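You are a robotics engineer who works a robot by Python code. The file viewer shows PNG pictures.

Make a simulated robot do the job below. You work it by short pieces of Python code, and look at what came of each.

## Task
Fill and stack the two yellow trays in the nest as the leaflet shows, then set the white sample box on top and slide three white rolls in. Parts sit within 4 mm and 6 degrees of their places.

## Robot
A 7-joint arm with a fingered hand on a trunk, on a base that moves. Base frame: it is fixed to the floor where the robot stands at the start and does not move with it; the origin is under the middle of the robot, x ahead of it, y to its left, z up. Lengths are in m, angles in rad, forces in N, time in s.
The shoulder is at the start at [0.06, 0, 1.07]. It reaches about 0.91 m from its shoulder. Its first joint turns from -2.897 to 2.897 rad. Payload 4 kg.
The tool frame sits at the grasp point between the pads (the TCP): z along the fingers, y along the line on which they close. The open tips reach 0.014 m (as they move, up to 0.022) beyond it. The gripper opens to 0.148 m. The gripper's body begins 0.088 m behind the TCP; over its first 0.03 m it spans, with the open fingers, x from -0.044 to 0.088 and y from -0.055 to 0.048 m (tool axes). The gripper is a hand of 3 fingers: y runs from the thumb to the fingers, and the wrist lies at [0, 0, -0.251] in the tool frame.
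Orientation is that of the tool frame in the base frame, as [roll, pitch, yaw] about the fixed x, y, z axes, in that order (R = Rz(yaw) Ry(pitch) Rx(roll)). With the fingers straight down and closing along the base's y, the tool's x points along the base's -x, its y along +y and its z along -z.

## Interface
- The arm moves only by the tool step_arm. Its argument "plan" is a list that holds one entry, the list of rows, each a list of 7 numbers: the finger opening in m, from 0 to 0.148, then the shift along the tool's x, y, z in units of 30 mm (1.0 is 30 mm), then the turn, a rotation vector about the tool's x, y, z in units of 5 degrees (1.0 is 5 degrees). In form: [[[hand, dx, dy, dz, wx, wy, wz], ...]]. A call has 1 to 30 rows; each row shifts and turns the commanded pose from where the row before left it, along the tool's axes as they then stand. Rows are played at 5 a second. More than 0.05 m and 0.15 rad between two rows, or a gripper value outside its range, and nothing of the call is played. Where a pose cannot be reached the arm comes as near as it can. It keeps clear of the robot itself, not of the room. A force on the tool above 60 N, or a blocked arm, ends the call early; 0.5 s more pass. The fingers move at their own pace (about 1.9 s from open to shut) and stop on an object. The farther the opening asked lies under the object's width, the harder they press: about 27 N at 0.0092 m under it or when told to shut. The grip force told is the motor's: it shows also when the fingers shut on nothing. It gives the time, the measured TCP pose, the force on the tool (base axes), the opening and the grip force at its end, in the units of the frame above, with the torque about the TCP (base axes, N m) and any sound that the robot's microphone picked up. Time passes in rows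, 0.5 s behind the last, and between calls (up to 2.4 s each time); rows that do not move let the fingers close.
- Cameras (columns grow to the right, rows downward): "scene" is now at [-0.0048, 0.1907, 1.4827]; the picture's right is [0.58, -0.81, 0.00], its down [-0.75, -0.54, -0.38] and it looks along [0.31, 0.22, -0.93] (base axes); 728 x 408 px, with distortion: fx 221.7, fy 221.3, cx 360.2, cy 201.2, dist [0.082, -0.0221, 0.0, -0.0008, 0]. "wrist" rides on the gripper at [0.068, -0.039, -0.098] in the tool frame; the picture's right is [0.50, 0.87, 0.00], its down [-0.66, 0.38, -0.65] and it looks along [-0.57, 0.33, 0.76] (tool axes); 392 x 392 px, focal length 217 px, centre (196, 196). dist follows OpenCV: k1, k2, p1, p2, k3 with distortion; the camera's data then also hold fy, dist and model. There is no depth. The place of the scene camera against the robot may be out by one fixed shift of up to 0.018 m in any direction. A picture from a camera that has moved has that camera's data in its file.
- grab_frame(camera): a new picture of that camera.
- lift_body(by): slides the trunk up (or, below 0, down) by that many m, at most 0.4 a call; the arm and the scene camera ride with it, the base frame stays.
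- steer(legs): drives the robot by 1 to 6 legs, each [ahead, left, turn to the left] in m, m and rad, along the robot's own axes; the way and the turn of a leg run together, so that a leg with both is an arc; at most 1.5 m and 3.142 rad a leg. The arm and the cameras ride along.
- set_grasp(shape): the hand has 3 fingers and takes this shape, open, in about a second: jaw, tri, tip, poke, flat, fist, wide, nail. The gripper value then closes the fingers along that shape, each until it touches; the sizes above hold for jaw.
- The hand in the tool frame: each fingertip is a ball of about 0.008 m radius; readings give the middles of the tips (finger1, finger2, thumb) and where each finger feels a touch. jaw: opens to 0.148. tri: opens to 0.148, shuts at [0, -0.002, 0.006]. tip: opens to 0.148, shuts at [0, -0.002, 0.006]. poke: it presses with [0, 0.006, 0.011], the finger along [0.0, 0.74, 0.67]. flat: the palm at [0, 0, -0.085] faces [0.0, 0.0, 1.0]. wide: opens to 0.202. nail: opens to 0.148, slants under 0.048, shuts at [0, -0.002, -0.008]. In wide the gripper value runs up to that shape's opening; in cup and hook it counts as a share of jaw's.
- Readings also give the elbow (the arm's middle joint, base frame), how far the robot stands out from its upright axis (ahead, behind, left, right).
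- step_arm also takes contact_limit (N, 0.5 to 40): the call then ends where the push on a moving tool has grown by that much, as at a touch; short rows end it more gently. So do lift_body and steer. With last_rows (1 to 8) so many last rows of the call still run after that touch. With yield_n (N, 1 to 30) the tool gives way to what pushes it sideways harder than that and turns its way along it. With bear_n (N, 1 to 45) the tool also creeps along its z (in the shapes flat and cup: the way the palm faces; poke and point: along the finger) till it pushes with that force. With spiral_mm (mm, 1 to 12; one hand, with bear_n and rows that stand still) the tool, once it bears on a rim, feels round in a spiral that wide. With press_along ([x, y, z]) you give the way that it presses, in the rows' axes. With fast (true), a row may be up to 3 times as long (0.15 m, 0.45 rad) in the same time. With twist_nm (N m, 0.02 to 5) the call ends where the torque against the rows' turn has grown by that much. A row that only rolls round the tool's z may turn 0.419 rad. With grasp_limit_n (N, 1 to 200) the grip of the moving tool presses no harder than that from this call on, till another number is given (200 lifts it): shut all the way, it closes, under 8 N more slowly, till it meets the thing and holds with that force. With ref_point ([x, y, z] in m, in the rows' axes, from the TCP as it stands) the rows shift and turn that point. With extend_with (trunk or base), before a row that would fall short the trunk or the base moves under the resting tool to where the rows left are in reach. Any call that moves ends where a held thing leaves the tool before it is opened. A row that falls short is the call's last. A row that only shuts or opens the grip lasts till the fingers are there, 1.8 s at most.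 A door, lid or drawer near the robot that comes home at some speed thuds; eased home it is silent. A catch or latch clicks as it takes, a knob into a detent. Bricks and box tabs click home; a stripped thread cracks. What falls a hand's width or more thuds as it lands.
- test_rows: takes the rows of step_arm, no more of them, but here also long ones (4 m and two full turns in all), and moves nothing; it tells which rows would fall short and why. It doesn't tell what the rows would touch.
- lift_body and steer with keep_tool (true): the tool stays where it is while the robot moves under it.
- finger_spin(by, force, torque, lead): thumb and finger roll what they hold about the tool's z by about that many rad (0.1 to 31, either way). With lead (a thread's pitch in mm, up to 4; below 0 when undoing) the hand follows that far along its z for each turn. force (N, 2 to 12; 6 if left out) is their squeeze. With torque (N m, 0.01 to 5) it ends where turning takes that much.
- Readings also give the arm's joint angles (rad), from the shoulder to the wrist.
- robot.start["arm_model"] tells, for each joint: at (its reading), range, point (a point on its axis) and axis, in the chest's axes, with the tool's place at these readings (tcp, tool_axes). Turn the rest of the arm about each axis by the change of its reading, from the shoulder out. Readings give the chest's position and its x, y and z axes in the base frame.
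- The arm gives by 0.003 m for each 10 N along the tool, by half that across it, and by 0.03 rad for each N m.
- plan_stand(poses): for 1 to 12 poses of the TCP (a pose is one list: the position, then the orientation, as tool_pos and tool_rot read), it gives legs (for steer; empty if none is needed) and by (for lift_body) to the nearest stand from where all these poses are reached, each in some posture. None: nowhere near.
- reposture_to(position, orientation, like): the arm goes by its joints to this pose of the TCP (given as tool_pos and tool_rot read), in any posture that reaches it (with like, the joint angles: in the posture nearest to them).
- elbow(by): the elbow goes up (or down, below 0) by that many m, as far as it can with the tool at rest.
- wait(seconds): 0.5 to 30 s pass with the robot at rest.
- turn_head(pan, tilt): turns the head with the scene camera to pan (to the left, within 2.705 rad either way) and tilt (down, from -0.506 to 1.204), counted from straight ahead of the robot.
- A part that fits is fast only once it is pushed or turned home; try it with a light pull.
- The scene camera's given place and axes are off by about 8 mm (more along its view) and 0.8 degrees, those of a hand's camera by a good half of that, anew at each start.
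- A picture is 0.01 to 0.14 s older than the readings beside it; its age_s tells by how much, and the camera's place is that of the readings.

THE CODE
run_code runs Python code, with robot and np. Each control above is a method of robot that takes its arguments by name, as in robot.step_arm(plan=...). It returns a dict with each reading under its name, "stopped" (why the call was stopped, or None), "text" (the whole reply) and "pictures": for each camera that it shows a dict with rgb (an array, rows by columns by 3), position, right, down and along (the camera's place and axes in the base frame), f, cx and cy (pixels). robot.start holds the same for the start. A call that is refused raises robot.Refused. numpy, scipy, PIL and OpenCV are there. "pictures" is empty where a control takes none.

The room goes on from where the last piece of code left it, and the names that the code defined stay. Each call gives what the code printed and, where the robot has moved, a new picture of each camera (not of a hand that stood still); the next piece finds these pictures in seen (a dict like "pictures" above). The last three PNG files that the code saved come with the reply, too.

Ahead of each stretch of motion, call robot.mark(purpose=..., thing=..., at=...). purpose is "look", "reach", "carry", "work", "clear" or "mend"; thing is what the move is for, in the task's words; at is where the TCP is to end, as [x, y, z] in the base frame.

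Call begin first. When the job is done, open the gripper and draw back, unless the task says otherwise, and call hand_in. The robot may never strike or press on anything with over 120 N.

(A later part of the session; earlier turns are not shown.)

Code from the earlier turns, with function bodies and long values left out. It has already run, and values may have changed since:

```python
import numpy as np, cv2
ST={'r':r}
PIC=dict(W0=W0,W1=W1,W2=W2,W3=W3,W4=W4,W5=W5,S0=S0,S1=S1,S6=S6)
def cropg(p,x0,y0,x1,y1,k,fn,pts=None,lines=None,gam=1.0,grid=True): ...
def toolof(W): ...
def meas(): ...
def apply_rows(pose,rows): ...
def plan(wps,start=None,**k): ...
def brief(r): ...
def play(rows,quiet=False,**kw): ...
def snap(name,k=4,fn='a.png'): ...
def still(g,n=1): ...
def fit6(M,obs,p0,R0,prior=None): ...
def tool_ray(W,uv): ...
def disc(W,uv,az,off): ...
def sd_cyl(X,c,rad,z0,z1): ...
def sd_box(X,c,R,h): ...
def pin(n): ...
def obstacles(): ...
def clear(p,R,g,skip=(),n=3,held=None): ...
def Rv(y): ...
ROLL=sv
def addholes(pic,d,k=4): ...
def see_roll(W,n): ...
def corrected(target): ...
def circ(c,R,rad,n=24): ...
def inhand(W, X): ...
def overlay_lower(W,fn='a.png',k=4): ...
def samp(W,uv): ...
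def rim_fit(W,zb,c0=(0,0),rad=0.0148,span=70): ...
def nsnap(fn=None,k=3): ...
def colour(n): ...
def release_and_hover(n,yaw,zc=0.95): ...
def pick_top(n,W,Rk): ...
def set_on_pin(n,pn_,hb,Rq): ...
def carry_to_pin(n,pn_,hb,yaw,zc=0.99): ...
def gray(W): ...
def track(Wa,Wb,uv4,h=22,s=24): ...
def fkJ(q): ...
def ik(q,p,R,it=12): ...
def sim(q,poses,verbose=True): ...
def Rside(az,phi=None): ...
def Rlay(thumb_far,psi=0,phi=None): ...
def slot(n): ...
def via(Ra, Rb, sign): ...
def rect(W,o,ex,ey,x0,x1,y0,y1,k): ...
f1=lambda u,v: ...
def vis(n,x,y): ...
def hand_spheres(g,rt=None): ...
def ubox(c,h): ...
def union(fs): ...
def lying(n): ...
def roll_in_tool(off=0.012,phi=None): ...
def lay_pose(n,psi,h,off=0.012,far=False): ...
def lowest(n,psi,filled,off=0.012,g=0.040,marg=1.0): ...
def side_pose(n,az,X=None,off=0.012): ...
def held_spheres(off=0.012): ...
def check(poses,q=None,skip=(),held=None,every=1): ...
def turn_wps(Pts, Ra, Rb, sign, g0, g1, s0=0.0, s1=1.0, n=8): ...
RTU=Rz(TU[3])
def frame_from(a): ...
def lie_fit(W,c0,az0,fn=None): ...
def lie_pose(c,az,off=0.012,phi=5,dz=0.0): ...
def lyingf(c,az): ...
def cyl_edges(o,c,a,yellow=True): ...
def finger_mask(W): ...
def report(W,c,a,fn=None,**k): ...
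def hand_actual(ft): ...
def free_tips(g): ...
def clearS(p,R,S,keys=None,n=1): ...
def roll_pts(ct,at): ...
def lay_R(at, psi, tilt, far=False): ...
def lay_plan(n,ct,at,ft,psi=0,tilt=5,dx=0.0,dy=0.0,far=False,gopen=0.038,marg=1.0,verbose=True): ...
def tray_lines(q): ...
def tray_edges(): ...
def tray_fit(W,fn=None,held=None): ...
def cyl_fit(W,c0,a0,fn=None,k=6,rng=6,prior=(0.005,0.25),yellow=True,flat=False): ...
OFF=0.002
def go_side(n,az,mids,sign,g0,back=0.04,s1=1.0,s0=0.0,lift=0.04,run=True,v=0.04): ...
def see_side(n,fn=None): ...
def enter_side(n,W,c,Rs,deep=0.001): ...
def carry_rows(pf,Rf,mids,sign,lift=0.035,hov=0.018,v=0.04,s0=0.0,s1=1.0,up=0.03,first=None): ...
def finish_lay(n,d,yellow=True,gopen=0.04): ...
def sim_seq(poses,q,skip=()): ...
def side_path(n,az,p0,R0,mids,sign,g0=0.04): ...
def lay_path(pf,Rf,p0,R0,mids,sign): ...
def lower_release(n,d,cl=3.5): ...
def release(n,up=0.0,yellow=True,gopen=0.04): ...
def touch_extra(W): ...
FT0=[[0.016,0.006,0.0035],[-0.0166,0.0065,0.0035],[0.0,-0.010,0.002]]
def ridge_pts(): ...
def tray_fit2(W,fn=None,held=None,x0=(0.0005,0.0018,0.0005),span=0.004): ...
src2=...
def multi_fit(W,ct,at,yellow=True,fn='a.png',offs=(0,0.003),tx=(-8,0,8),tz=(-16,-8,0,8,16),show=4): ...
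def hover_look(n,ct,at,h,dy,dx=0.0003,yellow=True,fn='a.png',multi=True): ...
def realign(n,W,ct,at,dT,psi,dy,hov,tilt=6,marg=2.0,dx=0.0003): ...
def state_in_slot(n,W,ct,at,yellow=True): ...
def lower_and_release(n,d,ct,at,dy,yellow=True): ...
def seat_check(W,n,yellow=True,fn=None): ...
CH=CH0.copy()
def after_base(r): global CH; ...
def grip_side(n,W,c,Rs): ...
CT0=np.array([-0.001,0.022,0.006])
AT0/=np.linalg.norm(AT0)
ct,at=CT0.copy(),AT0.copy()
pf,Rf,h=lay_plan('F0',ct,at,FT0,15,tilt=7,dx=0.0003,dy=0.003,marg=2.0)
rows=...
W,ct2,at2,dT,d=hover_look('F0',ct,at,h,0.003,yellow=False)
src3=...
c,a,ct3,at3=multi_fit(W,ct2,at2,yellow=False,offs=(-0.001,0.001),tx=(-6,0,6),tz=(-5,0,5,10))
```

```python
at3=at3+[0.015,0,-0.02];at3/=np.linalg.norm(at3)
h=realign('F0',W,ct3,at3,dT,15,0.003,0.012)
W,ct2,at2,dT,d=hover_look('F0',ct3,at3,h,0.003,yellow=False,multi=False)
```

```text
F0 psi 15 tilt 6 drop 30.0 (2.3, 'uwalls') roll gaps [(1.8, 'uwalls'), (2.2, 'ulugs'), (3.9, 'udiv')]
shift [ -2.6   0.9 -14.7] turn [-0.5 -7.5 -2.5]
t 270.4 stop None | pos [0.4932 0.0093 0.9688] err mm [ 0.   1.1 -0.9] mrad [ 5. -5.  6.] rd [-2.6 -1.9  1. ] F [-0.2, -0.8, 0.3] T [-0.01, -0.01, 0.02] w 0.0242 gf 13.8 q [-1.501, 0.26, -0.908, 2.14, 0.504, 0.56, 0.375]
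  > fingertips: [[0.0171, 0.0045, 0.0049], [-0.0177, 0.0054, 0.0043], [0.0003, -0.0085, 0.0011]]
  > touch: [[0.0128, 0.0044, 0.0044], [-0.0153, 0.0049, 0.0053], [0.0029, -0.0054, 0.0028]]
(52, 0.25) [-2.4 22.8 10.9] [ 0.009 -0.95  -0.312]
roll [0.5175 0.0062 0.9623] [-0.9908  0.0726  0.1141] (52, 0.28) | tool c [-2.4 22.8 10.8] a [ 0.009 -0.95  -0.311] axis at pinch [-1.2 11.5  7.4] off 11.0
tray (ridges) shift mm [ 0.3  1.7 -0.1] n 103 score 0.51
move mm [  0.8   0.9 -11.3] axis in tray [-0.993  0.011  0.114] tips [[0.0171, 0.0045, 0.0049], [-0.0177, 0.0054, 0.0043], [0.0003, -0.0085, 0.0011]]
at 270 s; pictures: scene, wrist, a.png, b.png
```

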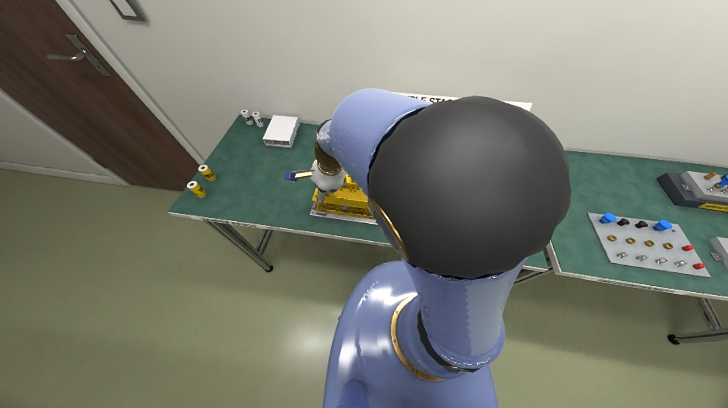

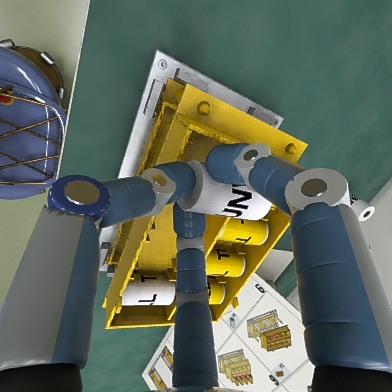

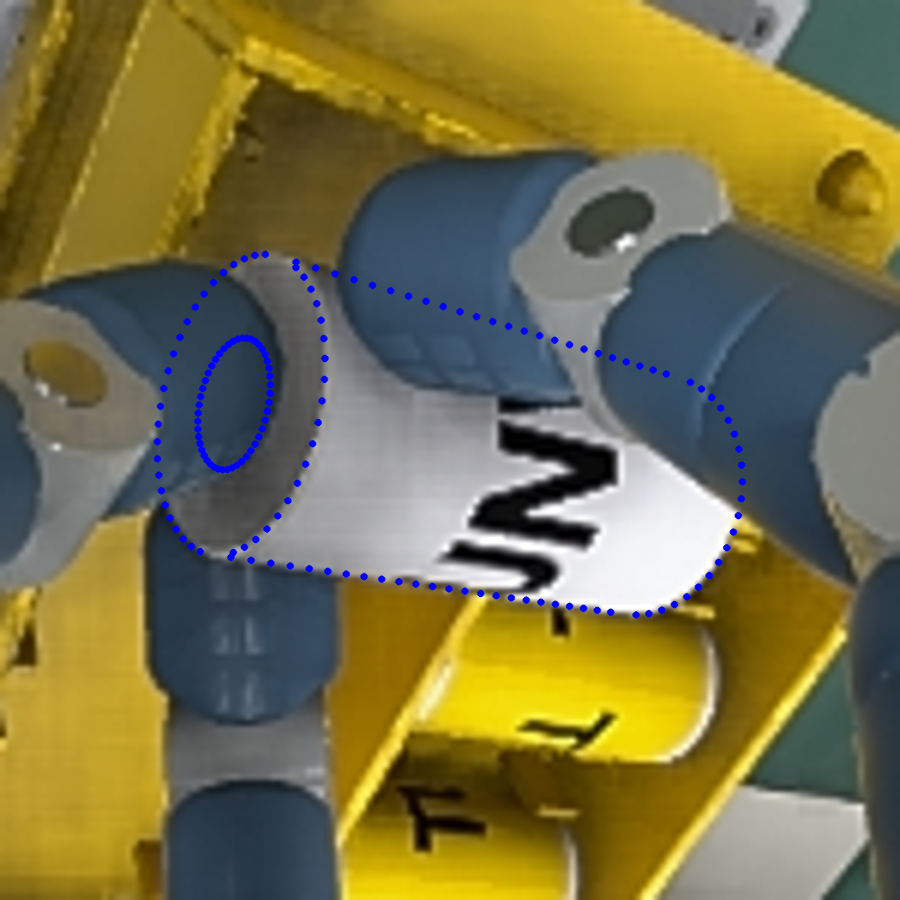

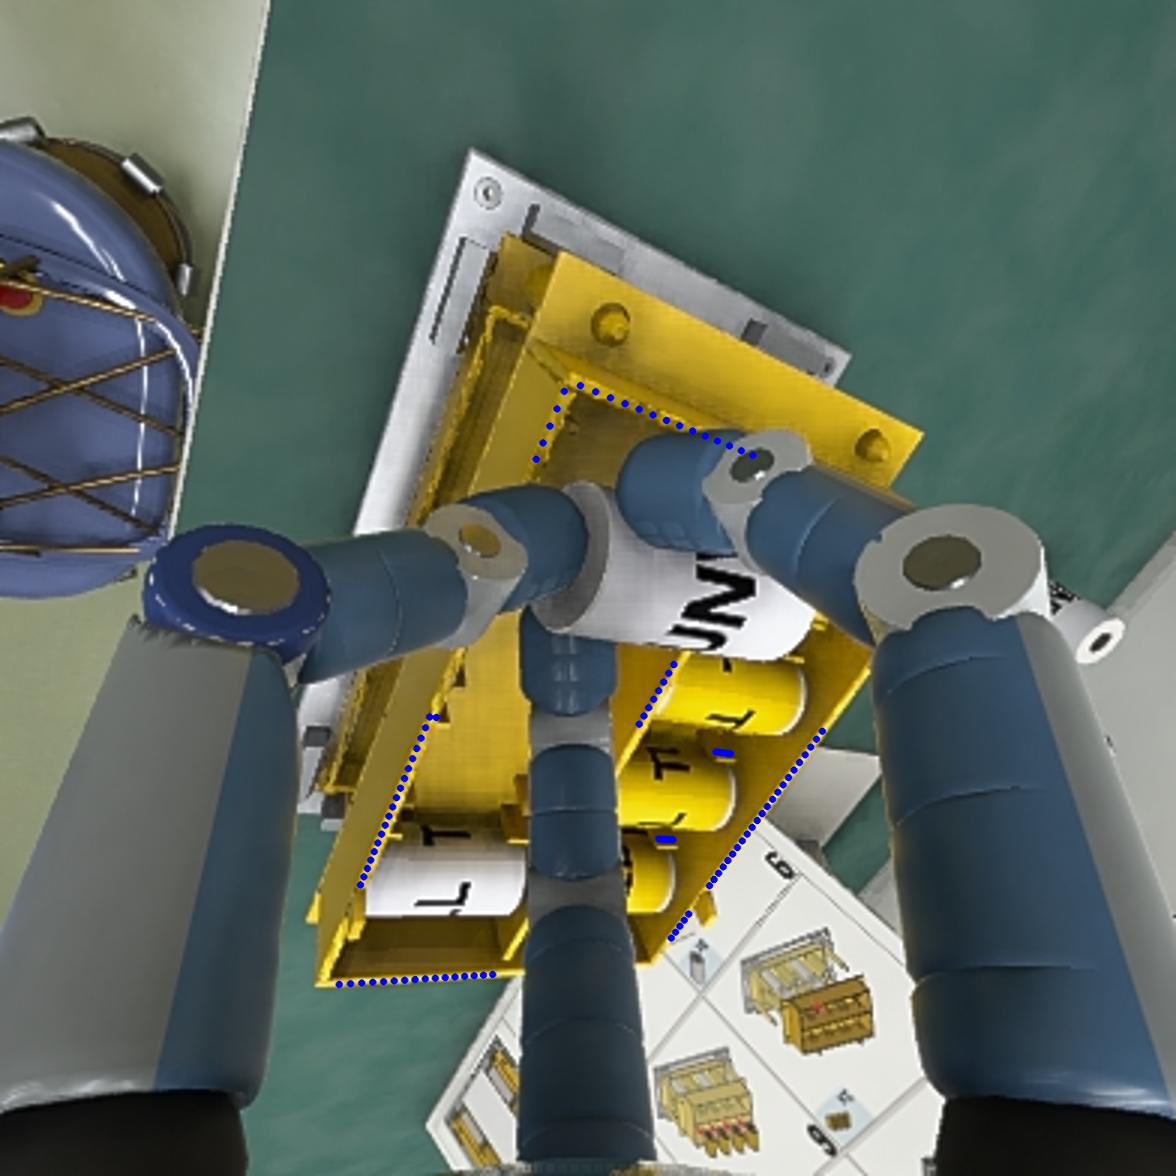

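```python
W=lower_and_release('F0',d+[0.0003,-0.0004,0],ct2,at2,0.003,False)
```

```text
t 271.5 stop None | pos [0.4932 0.0104 0.9585] err mm [-1.   1.7  0. ] mrad [ 3. -3.  7.] rd [-1.  -4.3 -1.5] F [-0.2, 0.9, 0.2] T [0.04, 0.0, 0.02] w 0.0237 gf 13.3 q [-1.459, 0.284, -0.871, 2.152, 0.555, 0.534, 0.328]
  > fingertips: [[0.017, 0.0046, 0.0039], [-0.0177, 0.0054, 0.0043], [0.0003, -0.0085, 0.0011]]
  > touch: [[0.0138, 0.0052, 0.0042], [-0.015, 0.0046, 0.0045], [0.0028, -0.0048, 0.0028]]
(52, 0.28) [-1.5 23.4 10.1] [-0.014 -0.96  -0.279]
roll [0.5179 0.0078 0.9529] [-0.995   0.0605  0.0797] (52, 0.29) | tool c [-1.6 23.3 10.1] a [-0.013 -0.96  -0.281] axis at pinch [-0.7 11.5  6.9] off 11.4
tray (ridges) shift mm [0.  3.1 0.9] n 101 score 0.54
roll in slot frame mm [ 0.3  2.3 30.9] axis [-0.997 -0.001  0.08 ]
[(2.1, 'uwalls'), (2.4, 'ulugs'), (3.6, 'udiv')] [(2.9, 'ulugs'), (4.6, 'uwalls'), (11.0, 'uends')]
t 273.2 stop None | pos [0.4932 0.0105 0.9587] err mm [-1.   1.8  0.2] mrad [ 3. -3.  7.] rd [-0.9 -4.2 -1.5] F [0.1, 0.7, 0.0] T [0.02, 0.02, -0.01] w 0.04 gf 0.0 q [-1.459, 0.284, -0.871, 2.152, 0.553, 0.536, 0.328]
  > mean force: [0.15, -0.17, -0.14]
  > fingertips: [[0.0244, 0.0139, 0.0054], [-0.0247, 0.0137, 0.0055], [0.0002, -0.0279, 0.0059]]
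tray (ridges) shift mm [ 0.6 -0.8  0.2] n 145 score 0.57
F0 off mm [-1.7  3.3 -0. ] axis [-1.    -0.006 -0.001] (62, 0.22)
at 273 s; pictures: scene, wrist, a.png
```

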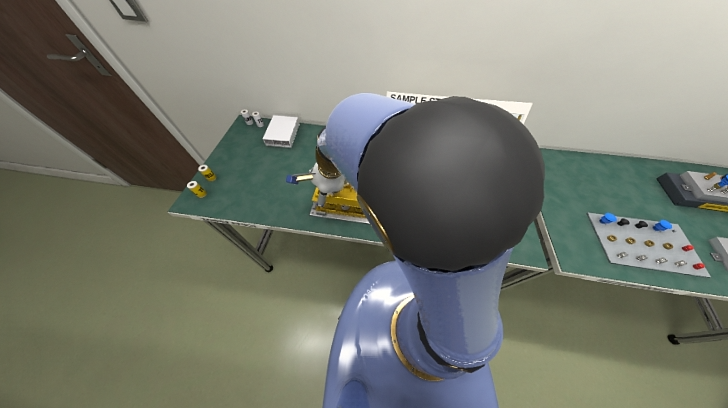

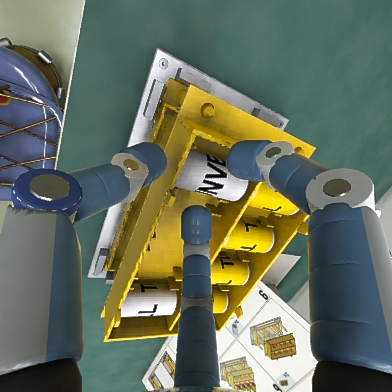

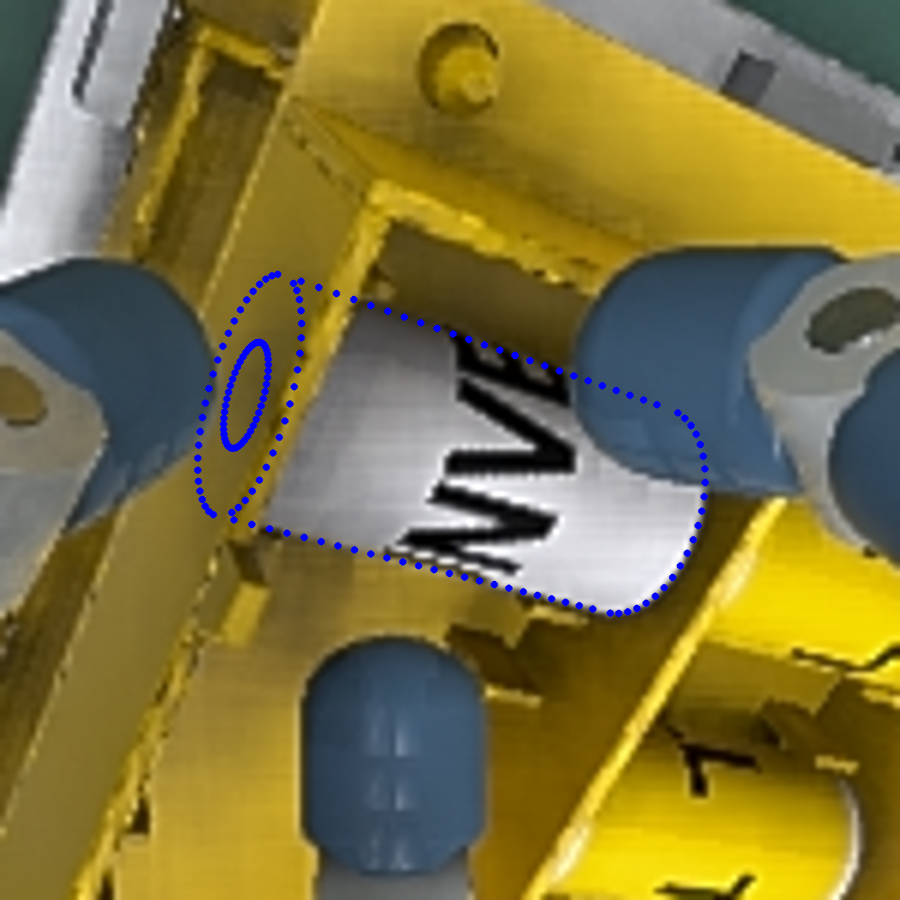

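```python
dA=tray_fit(W,'a.png');dB=tray_fit2(W,'b.png')
Wp=PIC[list(PIC)[-2]];tray_fit(Wp,None,roll_pts(ct2,at2))
print(toolof(W)[0],toolof(Wp)[0])
```

```text
tray shift mm [-1.1  2.9  1.9] yaw -0.09 n 72 res 0.2
tray (ridges) shift mm [ 0.6 -0.8  0.2] n 145 score 0.57
tray shift mm [-0.9  2.9  1.8] yaw -0.06 n 63 res 0.19
[0.4932 0.0105 0.9587] [0.4932 0.0104 0.9585]
at 273 s; pictures: a.png, b.png
```

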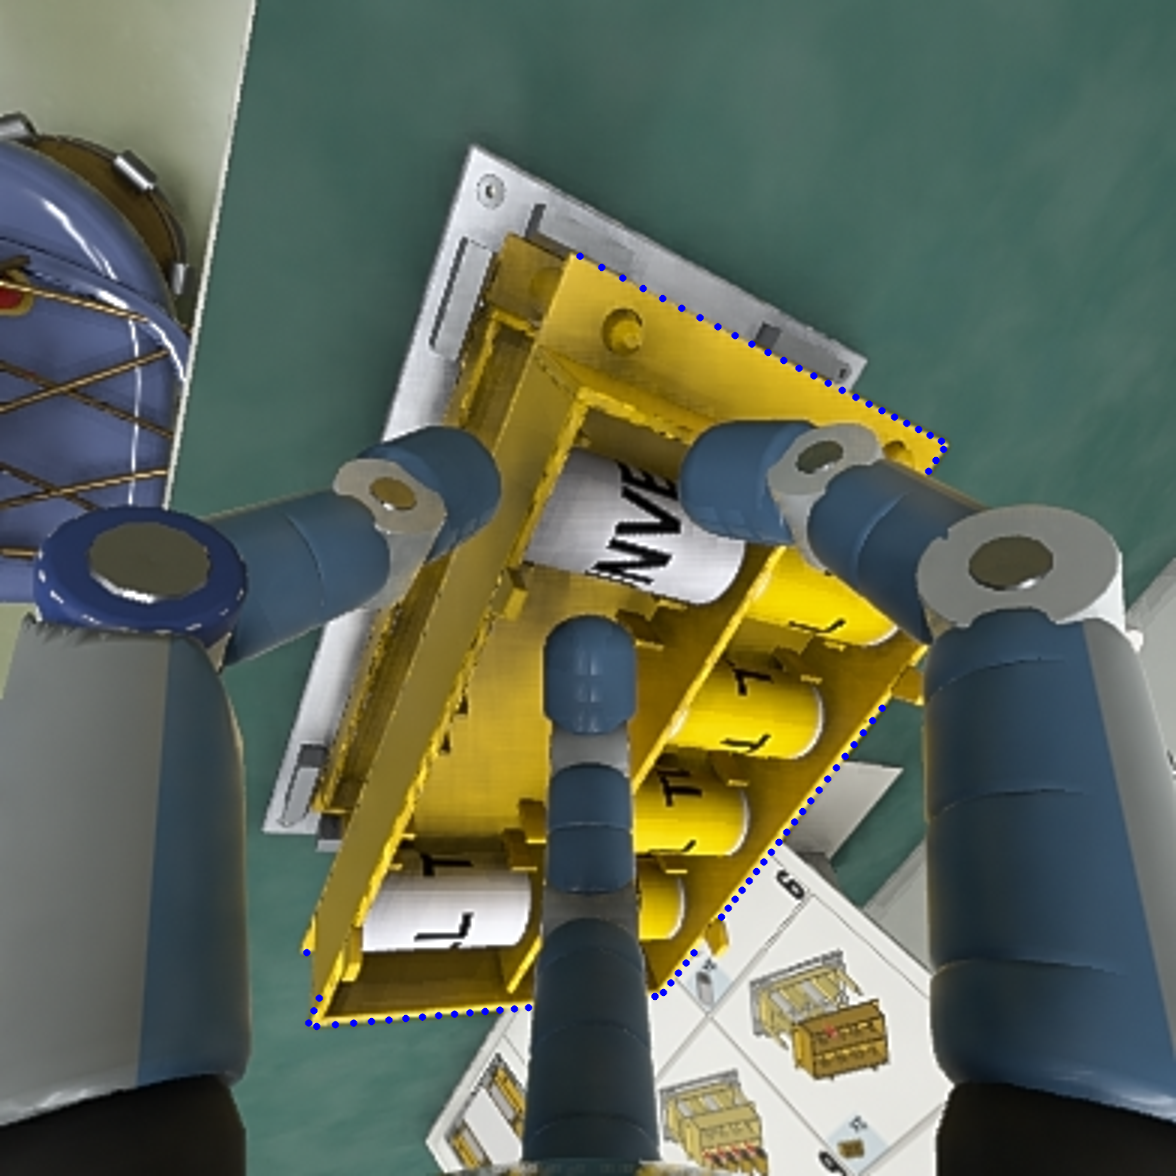

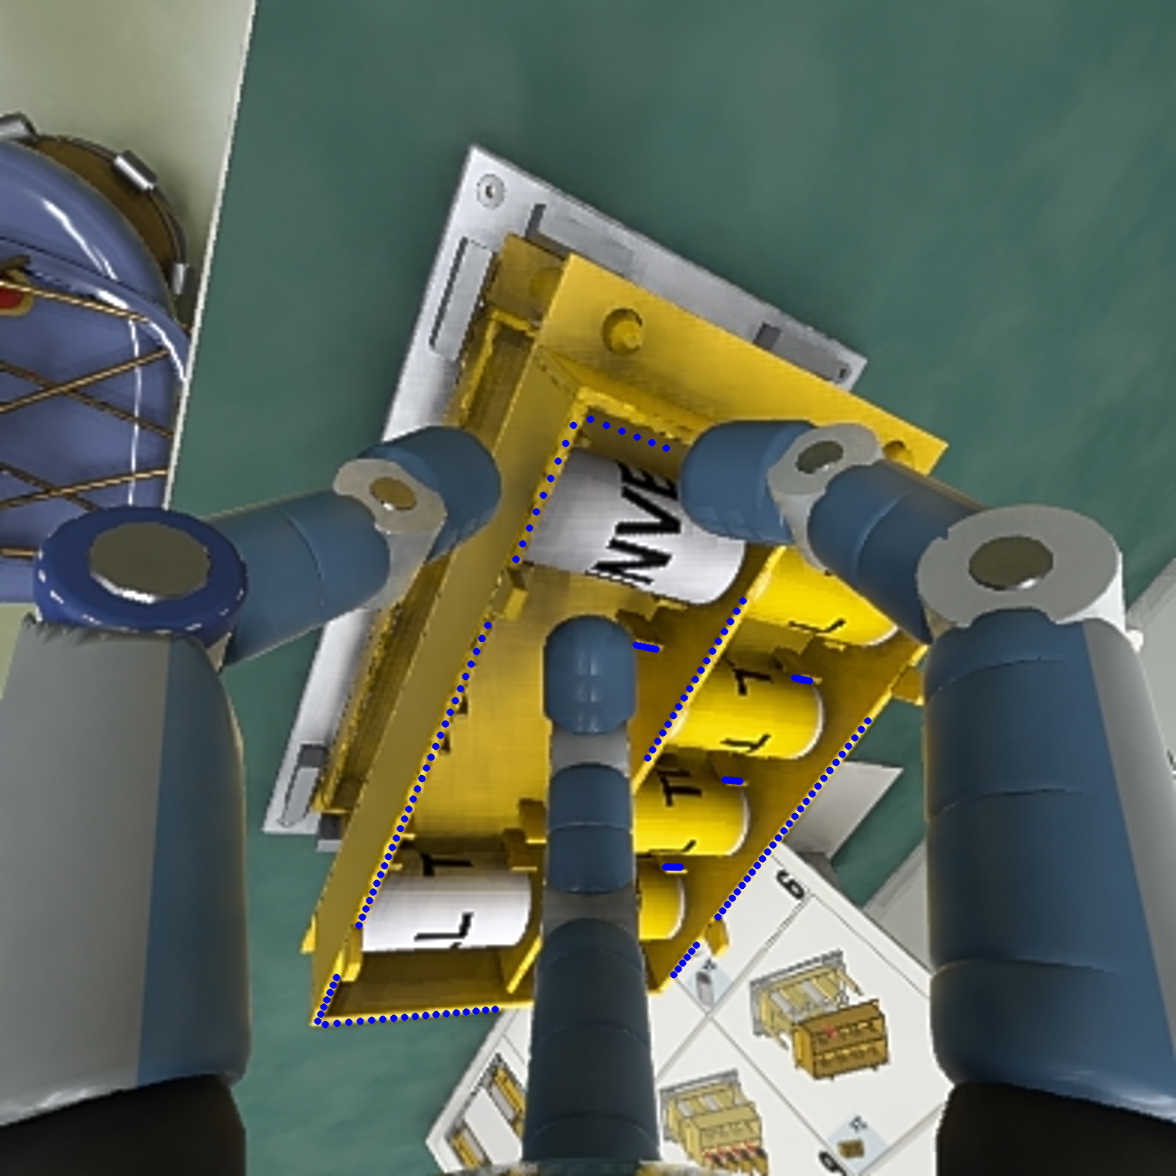

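```python
q0=np.array(ST['r']['joint angles']);p0,R0=ST['cmd'];CH1=CH.copy()
pF1,RF1,hF1=lay_plan('F1',CT0,AT0,FT0,0,tilt=6,dx=0.0003,marg=2.0)
pF2,RF2,hF2=lay_plan('F2',CT0,AT0,FT0,0,tilt=6,dx=0.0003,marg=2.0)
for base in ((0.12,-0.05),(0.14,0.1),(0.17,0.27)):
    CH=np.array([base[0],base[1],CH1[2]]);sh=CH-CH1;sh[2]=0
    for az in (-30,-10,10,30,60,80,100):
        for sign in (-1,1):
            pg,Rs=side_pose('y6',az,off=OFF);st=p0+sh+[0,0,0.06]
            poses,pg,Rs=side_path('y6',az,st,R0,[],sign)
            q,info=sim_seq(poses,q0,skip=('y6','table'))
            if info['err']<0.005 and info['marg']>0.05:
                q2,i2=sim_seq(lay_path(pF2,RF2,pg,Rs,[(0.53,0.25,1.03)],-sign),q,skip=('y6','table'))
                print(base,az,sign,q.round(1),{k:(float(v) if not isinstance(v,tuple) else v) for k,v in info.items()},'| F2',float(i2['err']),i2['marg'],i2['j'],i2['q6'])
CH=CH1.copy()
```

```text
F1 psi 0 tilt 6 drop 31.0 (2.1, 'uwalls') roll gaps [(1.8, 'uwalls'), (4.0, 'udiv'), (8.9, 'LB1')]
F2 psi 0 tilt 6 drop 31.0 (2.1, 'uwalls') roll gaps [(1.8, 'uwalls'), (4.0, 'udiv'), (8.9, 'LB2')]
(0.12, -0.05) -10 -1 [-1.8  1.4 -0.6  1.2 -0.9  1.1 -0.8] {'err': 0.0, 'marg': 0.46, 'j': 4.0, 'arm': (0.122, 'table'), 'hand': (46.2, 'y5'), 'wd': 0.4, 'q6': 0.39} | F2 0.0 0.18 4 0.65
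(0.12, -0.05) 10 -1 [-2.1  1.4 -1.   1.7 -1.1  0.5 -0.5] {'err': 0.0, 'marg': 0.35, 'j': 4.0, 'arm': (0.117, 'table'), 'hand': (45.9, 'y5'), 'wd': 0.38, 'q6': 0.05} | F2 0.0 0.0 1 0.08
(0.12, -0.05) 30 -1 [-2.3  2.  -1.4  1.9 -0.2 -0.3 -1. ] {'err': 0.0, 'marg': 0.09, 'j': 2.0, 'arm': (0.087, 'table'), 'hand': (39.8, 'y5'), 'wd': 0.35, 'q6': 0.01} | F2 0.138 0.0 1 0.03
(0.12, -0.05) 80 1 [-0.9  1.  -0.2  2.   2.5  1.3  0.2] {'err': 0.0, 'marg': 0.26, 'j': 4.0, 'arm': (0.023, 'table'), 'hand': (18.0, 'y5'), 'wd': 0.39, 'q6': 0.48} | F2 0.0 0.24 4 0.74
(0.12, -0.05) 100 1 [-0.7  1.1 -0.2  1.7  2.   1.4  0.4] {'err': 0.0, 'marg': 0.45, 'j': 4.0, 'arm': (0.023, 'table'), 'hand': (6.7, 'y5'), 'wd': 0.41, 'q6': 0.65} | F2 0.0 0.24 4 0.78
(0.14, 0.1) -30 -1 [-1.8  1.2 -0.6  1.6 -0.8  1.2 -0.7] {'err': 0.0, 'marg': 0.46, 'j': 4.0, 'arm': (0.104, 'table'), 'hand': (41.1, 'y5'), 'wd': 0.4, 'q6': 0.54} | F2 0.0 0.03 4 0.85
(0.14, 0.1) -10 -1 [-2.   1.2 -0.7  1.9 -1.1  0.9 -0.4] {'err': 0.0, 'marg': 0.3, 'j': 4.0, 'arm': (0.122, 'table'), 'hand': (46.2, 'y5'), 'wd': 0.36, 'q6': 0.32} | F2 0.058 0.0 1 0.31
(0.14, 0.1) 10 -1 [-2.5  1.8 -1.2  2.2 -1.2 -0.   0. ] {'err': 0.0, 'marg': 0.09, 'j': 4.0, 'arm': (0.117, 'table'), 'hand': (45.9, 'y5'), 'wd': 0.31, 'q6': 0.0} | F2 0.115 0.0 4 0.06
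(0.14, 0.1) 80 1 [-0.6  1.  -0.3  2.3  2.2  1.6  0. ] {'err': 0.0, 'marg': 0.07, 'j': 4.0, 'arm': (0.023, 'table'), 'hand': (18.0, 'y5'), 'wd': 0.33, 'q6': 0.49} | F2 0.0 0.08 4 0.82
(0.14, 0.1) 100 1 [-0.6  1.  -0.3  2.   1.8  1.6  0.2] {'err': 0.0, 'marg': 0.31, 'j': 4.0, 'arm': (0.023, 'table'), 'hand': (6.7, 'y5'), 'wd': 0.4, 'q6': 0.64} | F2 0.0 0.35 4 0.82
(0.17, 0.27) -30 -1 [-1.9  1.1 -0.6  2.2 -1.   1.  -0.2] {'err': 0.0, 'marg': 0.22, 'j': 4.0, 'arm': (0.104, 'table'), 'hand': (41.1, 'y5'), 'wd': 0.34, 'q6': 0.52} | F2 0.143 0.0 4 0.79
(0.17, 0.27) 100 1 [-0.2  1.  -0.4  2.2  1.4  1.8 -0.1] {'err': 0.0, 'marg': 0.14, 'j': 6.0, 'arm': (0.023, 'table'), 'hand': (6.7, 'y5'), 'wd': 0.37, 'q6': 0.62} | F2 0.0 0.24 6 1.01
at 273 s; pictures: none, as the robot has not moved
```

```python
p0,R0=ST['cmd']
robot.mark(purpose='clear',thing='white roll in the upper tray',at=[float(x) for x in p0+[0.01,0.02,0.06]])
r=play(plan([(p0+[0,0,0.03],R0,0.04),(p0+[0.01,0.02,0.06],R0,0.046)],v=0.025))
pg,Rs=side_pose('y6',-20,off=OFF)
robot.mark(purpose='reach',thing='yellow roll',at=[float(x) for x in pg])
r=robot.steer(legs=[[0.02,0.25,-0.006]]);after_base(r)
for az in (-20,):
    rows,pg,Rs=go_side('y6',az,[(0.50,0.39,1.0)],-1,0.046,v=0.045,lift=0.0001)
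```

```text
t 274.6 stop None | pos [0.5038 0.0311 1.0173] err mm [-0.4  2.4 -1.1] mrad [ 2. -4.  7.] rd [-1.6 -2.5 -0.6] F [-0.3, -0.1, -0.7] T [0.0, 0.0, -0.04] w 0.0459 gf 0.0 q [-1.59, 0.255, -0.997, 1.993, 0.419, 0.716, 0.49]
  > fingertips: [[0.0275, 0.0166, 0.0053], [-0.0247, 0.0156, 0.0059], [0.0003, -0.0308, 0.0062]]
None chest [ 0.1216 -0.0309  1.0713] base [0.1242, -0.0306, -0.006] tool [0.5252 0.2756 1.0168]
hand mm [(163.0, 'table'), (156.0, 'table'), (146.3, 'y6'), (129.0, 'y6'), (113.1, 'y6'), (99.3, 'y6'), (85.5, 'y6'), (68.5, 'y6'), (54.8, 'y6'), (44.9, 'y6'), (39.4, 'y6'), (35.3, 'y6'), (35.6, 'y6'), (22.8, 'table'), (17.6, 'y6'), (8.1, 'y6'), (6.3, 'y6')] min (6.3, 'y6', 32) | arm (0.115, 'table') ik 0.0 q [-1.7   1.4  -0.61  1.07 -0.77  1.29 -0.91] margin 0.57
27 every row is in reach
at 277 s; pictures: scene, wrist
```

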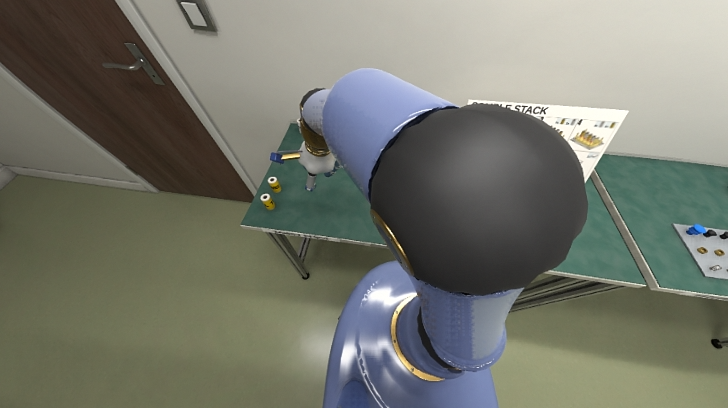

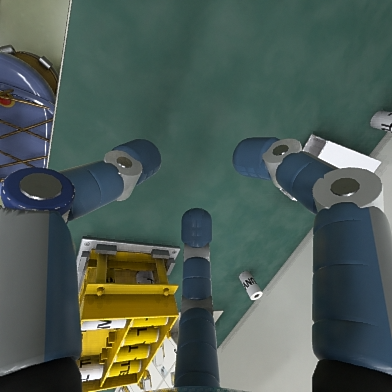

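```python
WB0=nsnap()
r=play(rows)
W,c=see_side('y6','a.png');WB1=W
```

```text
t 282.9 stop None | pos [0.4814 0.4728 0.8886] err mm [ 2.1 -0.6  1.6] mrad [-4. -2.  2.] rd [-1.  -2.2 -2.7] F [0.3, 0.4, -0.7] T [-0.04, -0.03, -0.04] w 0.0543 gf 0.1 q [-1.73, 1.375, -0.553, 1.045, -0.803, 1.384, -0.913]
  > fingertips: [[0.0307, 0.0182, 0.0056], [-0.0301, 0.0178, 0.0059], [0.0, -0.0352, 0.0058]]
y6 seen - map mm [-0.9  1.1 -1.9] (135, 0.15)
at 283 s; pictures: scene, wrist, a.png
```

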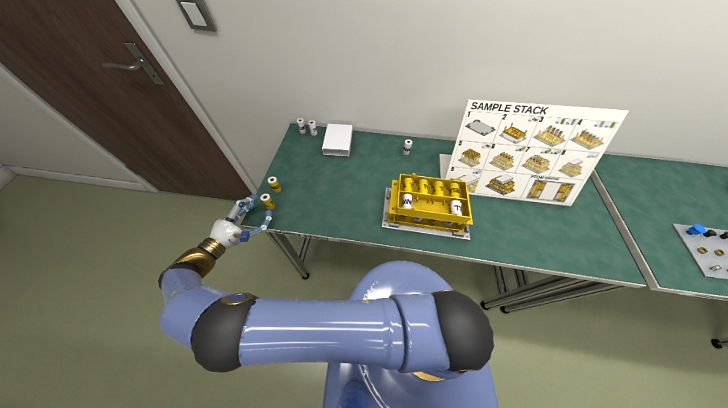

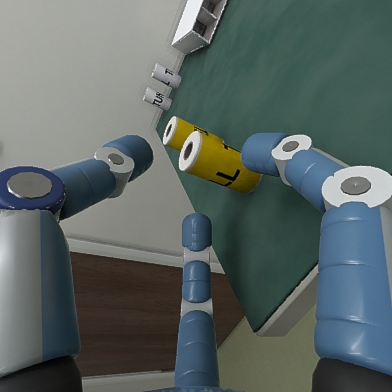

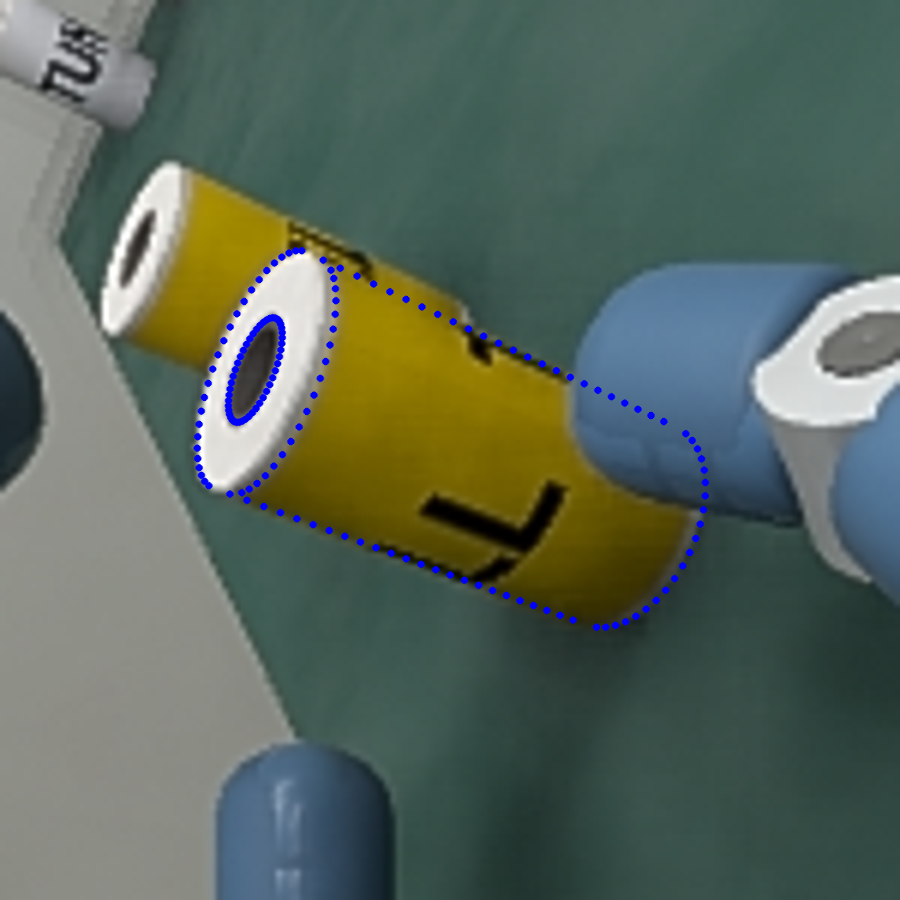

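```python
ok,W,ct,at=grip_side('y6',W,c,Rs);WB2=W
cropg(WB1,150,0,250,110,9,'b.png',gam=0.6)
if ok:
    ROLL.pop('y6',None)
    CT0=np.array([-0.001,0.023,0.007]);AT0=np.array([0.0,-0.975,-0.22]);AT0/=np.linalg.norm(AT0)
    ct,at=CT0.copy(),AT0.copy()
    pf,Rf,h=lay_plan('F2',ct,at,FT0,0,tilt=6,dx=0.0003,marg=2.0)
    rows,ph=carry_rows(pf,Rf,[(0.51,0.38,1.0),(0.52,0.12,1.03)],1,hov=0.015,v=0.045,s1=0.85,first=ST['cmd'][0]+[-0.005,0,0.04])
```

```text
t 284.5 stop None | pos [0.5172 0.4602 0.875 ] err mm [ 2.9 -1.1  1.9] mrad [-3. -3.  2.] rd [-2.8 -1.5 -0.5] F [0.3, -0.2, -0.9] T [-0.01, -0.03, -0.02] w 0.0522 gf 0.1 q [-1.696, 1.403, -0.593, 1.072, -0.794, 1.3, -0.895]
  > fingertips: [[0.0292, 0.0168, 0.0063], [-0.029, 0.017, 0.0064], [-0.0001, -0.0339, 0.0068]]
roll [0.5202 0.461  0.8593] [-0.0011 -0.0002  1.    ] (141, 0.26) | tool c [-1.8 15.1  4.9] a [ 0.002 -0.988 -0.154] axis at pinch [-0.7 11.5  4.5] off 2.7
e mm [-0.7  0.  -1. ]
t 286.4 stop None | pos [0.5165 0.4598 0.8752] err mm [ 2.2 -1.5  2.1] mrad [-4. -4.  1.] rd [-2.3 -1.6 -0.2] F [0.2, 0.6, 4.3] T [0.01, -0.03, 0.03] w 0.0267 gf 14.1 q [-1.696, 1.403, -0.595, 1.073, -0.796, 1.3, -0.895]
  > mean force: [0.08, 0.0, 1.3]
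  > fingertips: [[0.0192, 0.0054, 0.005], [-0.0185, 0.0051, 0.0041], [0.0001, -0.0159, 0.0031]]
  > touch: [[0.0137, 0.0058, 0.0051], [-0.0138, 0.0052, 0.0053], [0.0005, -0.0133, 0.0028]]
roll [0.5204 0.4588 0.8584] [-0.0241 -0.0077  0.9997] (59, 0.11) | tool c [-0.5 16.1  6.5] a [ 0.018 -0.985 -0.172] axis at pinch [ 0.6 11.5  5.9] off 3.7
F2 psi 0 tilt 6 drop 31.5 (2.4, 'uwalls') roll gaps [(1.8, 'uwalls'), (4.0, 'udiv'), (8.9, 'LB2')]
hand mm [(35.5, 'table'), (53.9, 'y5'), (79.5, 'y5'), (108.3, 'y5'), (136.2, 'table'), (149.3, 'table'), (160.7, 'table'), (137.3, 'uends'), (106.3, 'uends'), (78.5, 'uends'), (60.4, 'uends'), (48.7, 'ulugs'), (46.0, 'udiv'), (14.2, 'uwalls')] min (14.2, 'uwalls', 26) | arm (0.149, 'table') ik 0.0 q [-1.42 -0.59 -1.33  2.36 -0.75  0.95  0.61] margin 0.21
28 every row is in reach
at 286 s; pictures: scene, wrist, a.png, b.png
```

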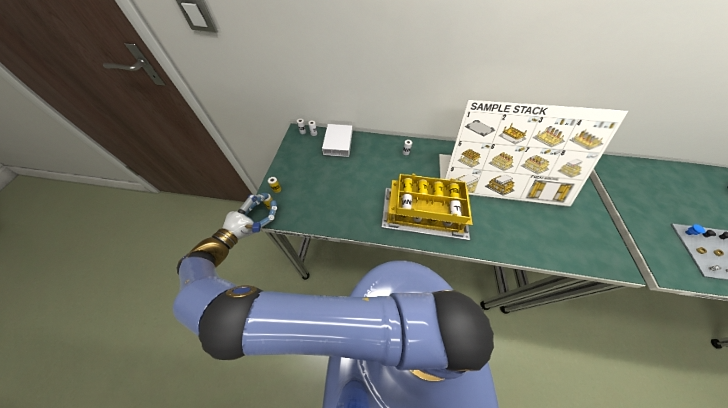

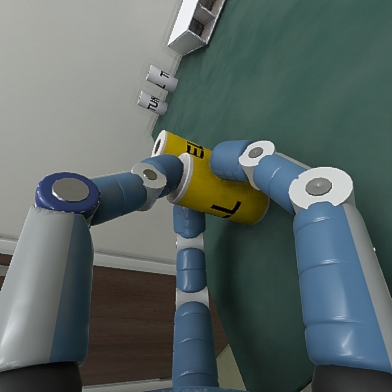

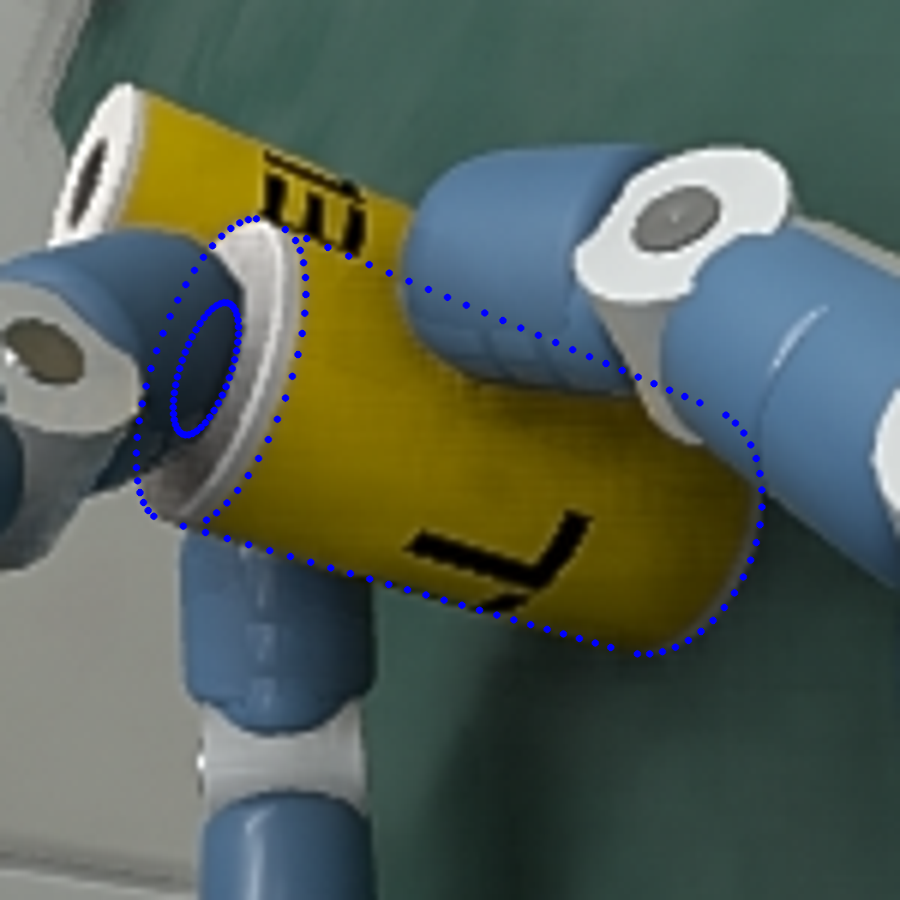

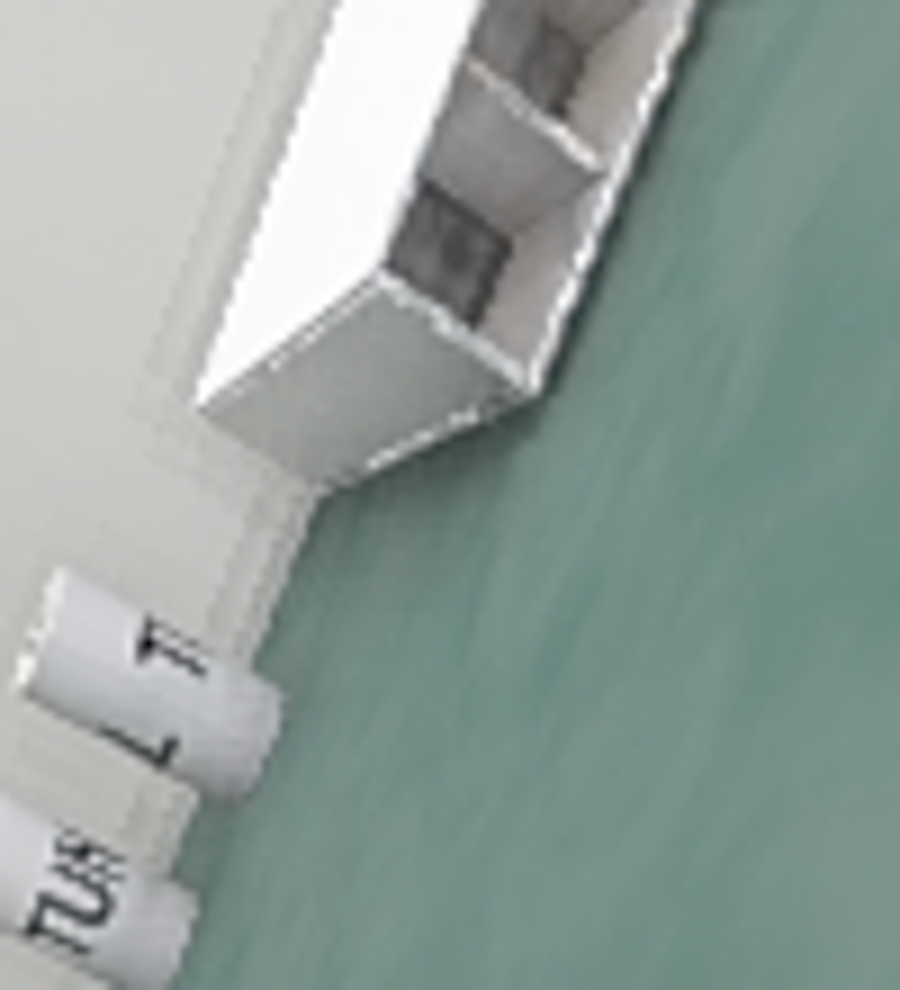

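```python
def tray_both(W,fn,held=None):
    a=tray_fit2(W,fn,held);tray_fit(W,None,held);return a
robot.mark(purpose='carry',thing='yellow roll to the upper tray, front row',at=[float(x) for x in pf])
r=play(rows)
W,ct2,at2,dT,d=hover_look('F2',ct,at,h,0.0)
tray_fit(W,None,roll_pts(ct2,at2))
```

```text
t 293.8 stop None | pos [ 0.4912 -0.091   0.9732] err mm [ 2.9 -0.1  1.3] mrad [-1. -2.  1.] rd [-1.4 -1.2 -1.2] F [-0.1, -0.3, -1.1] T [0.02, 0.0, -0.02] w 0.0267 gf 12.9 q [-0.703, -0.087, -0.873, 2.347, -0.08, 0.733, -0.059]
  > fingertips: [[0.0192, 0.0074, 0.0051], [-0.0185, 0.0071, 0.0056], [-0.0003, -0.0145, 0.0021]]
  > touch: [[0.0147, 0.0085, 0.0051], [-0.014, 0.0068, 0.0049], [-0.0005, -0.0104, 0.0035]]
(61, 0.14) [-2.2 18.8  8.3] [ 0.045 -0.983 -0.179]
(60, 0.13) [-0.8 18.8  6.6] [ 0.03  -0.987 -0.156]
roll [ 0.5107 -0.0943  0.9672] [-0.9924  0.1066  0.0616] (61, 0.27) | tool c [-2.2 18.8  8.3] a [ 0.046 -0.983 -0.179] axis at pinch [-0.8 11.5  7.1] off 6.5
tray (ridges) shift mm [0.8 1.7 0.7] n 136 score 0.44
move mm [  1.9   2.7 -13.9] axis in tray [-0.997  0.045  0.062] tips [[0.0192, 0.0074, 0.0051], [-0.0185, 0.0071, 0.0056], [-0.0003, -0.0145, 0.0021]]
tray shift mm [1.1 1.2 0. ] yaw 0.0 n 28 res 0.19
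at 294 s; pictures: scene, wrist, a.png, b.png
```

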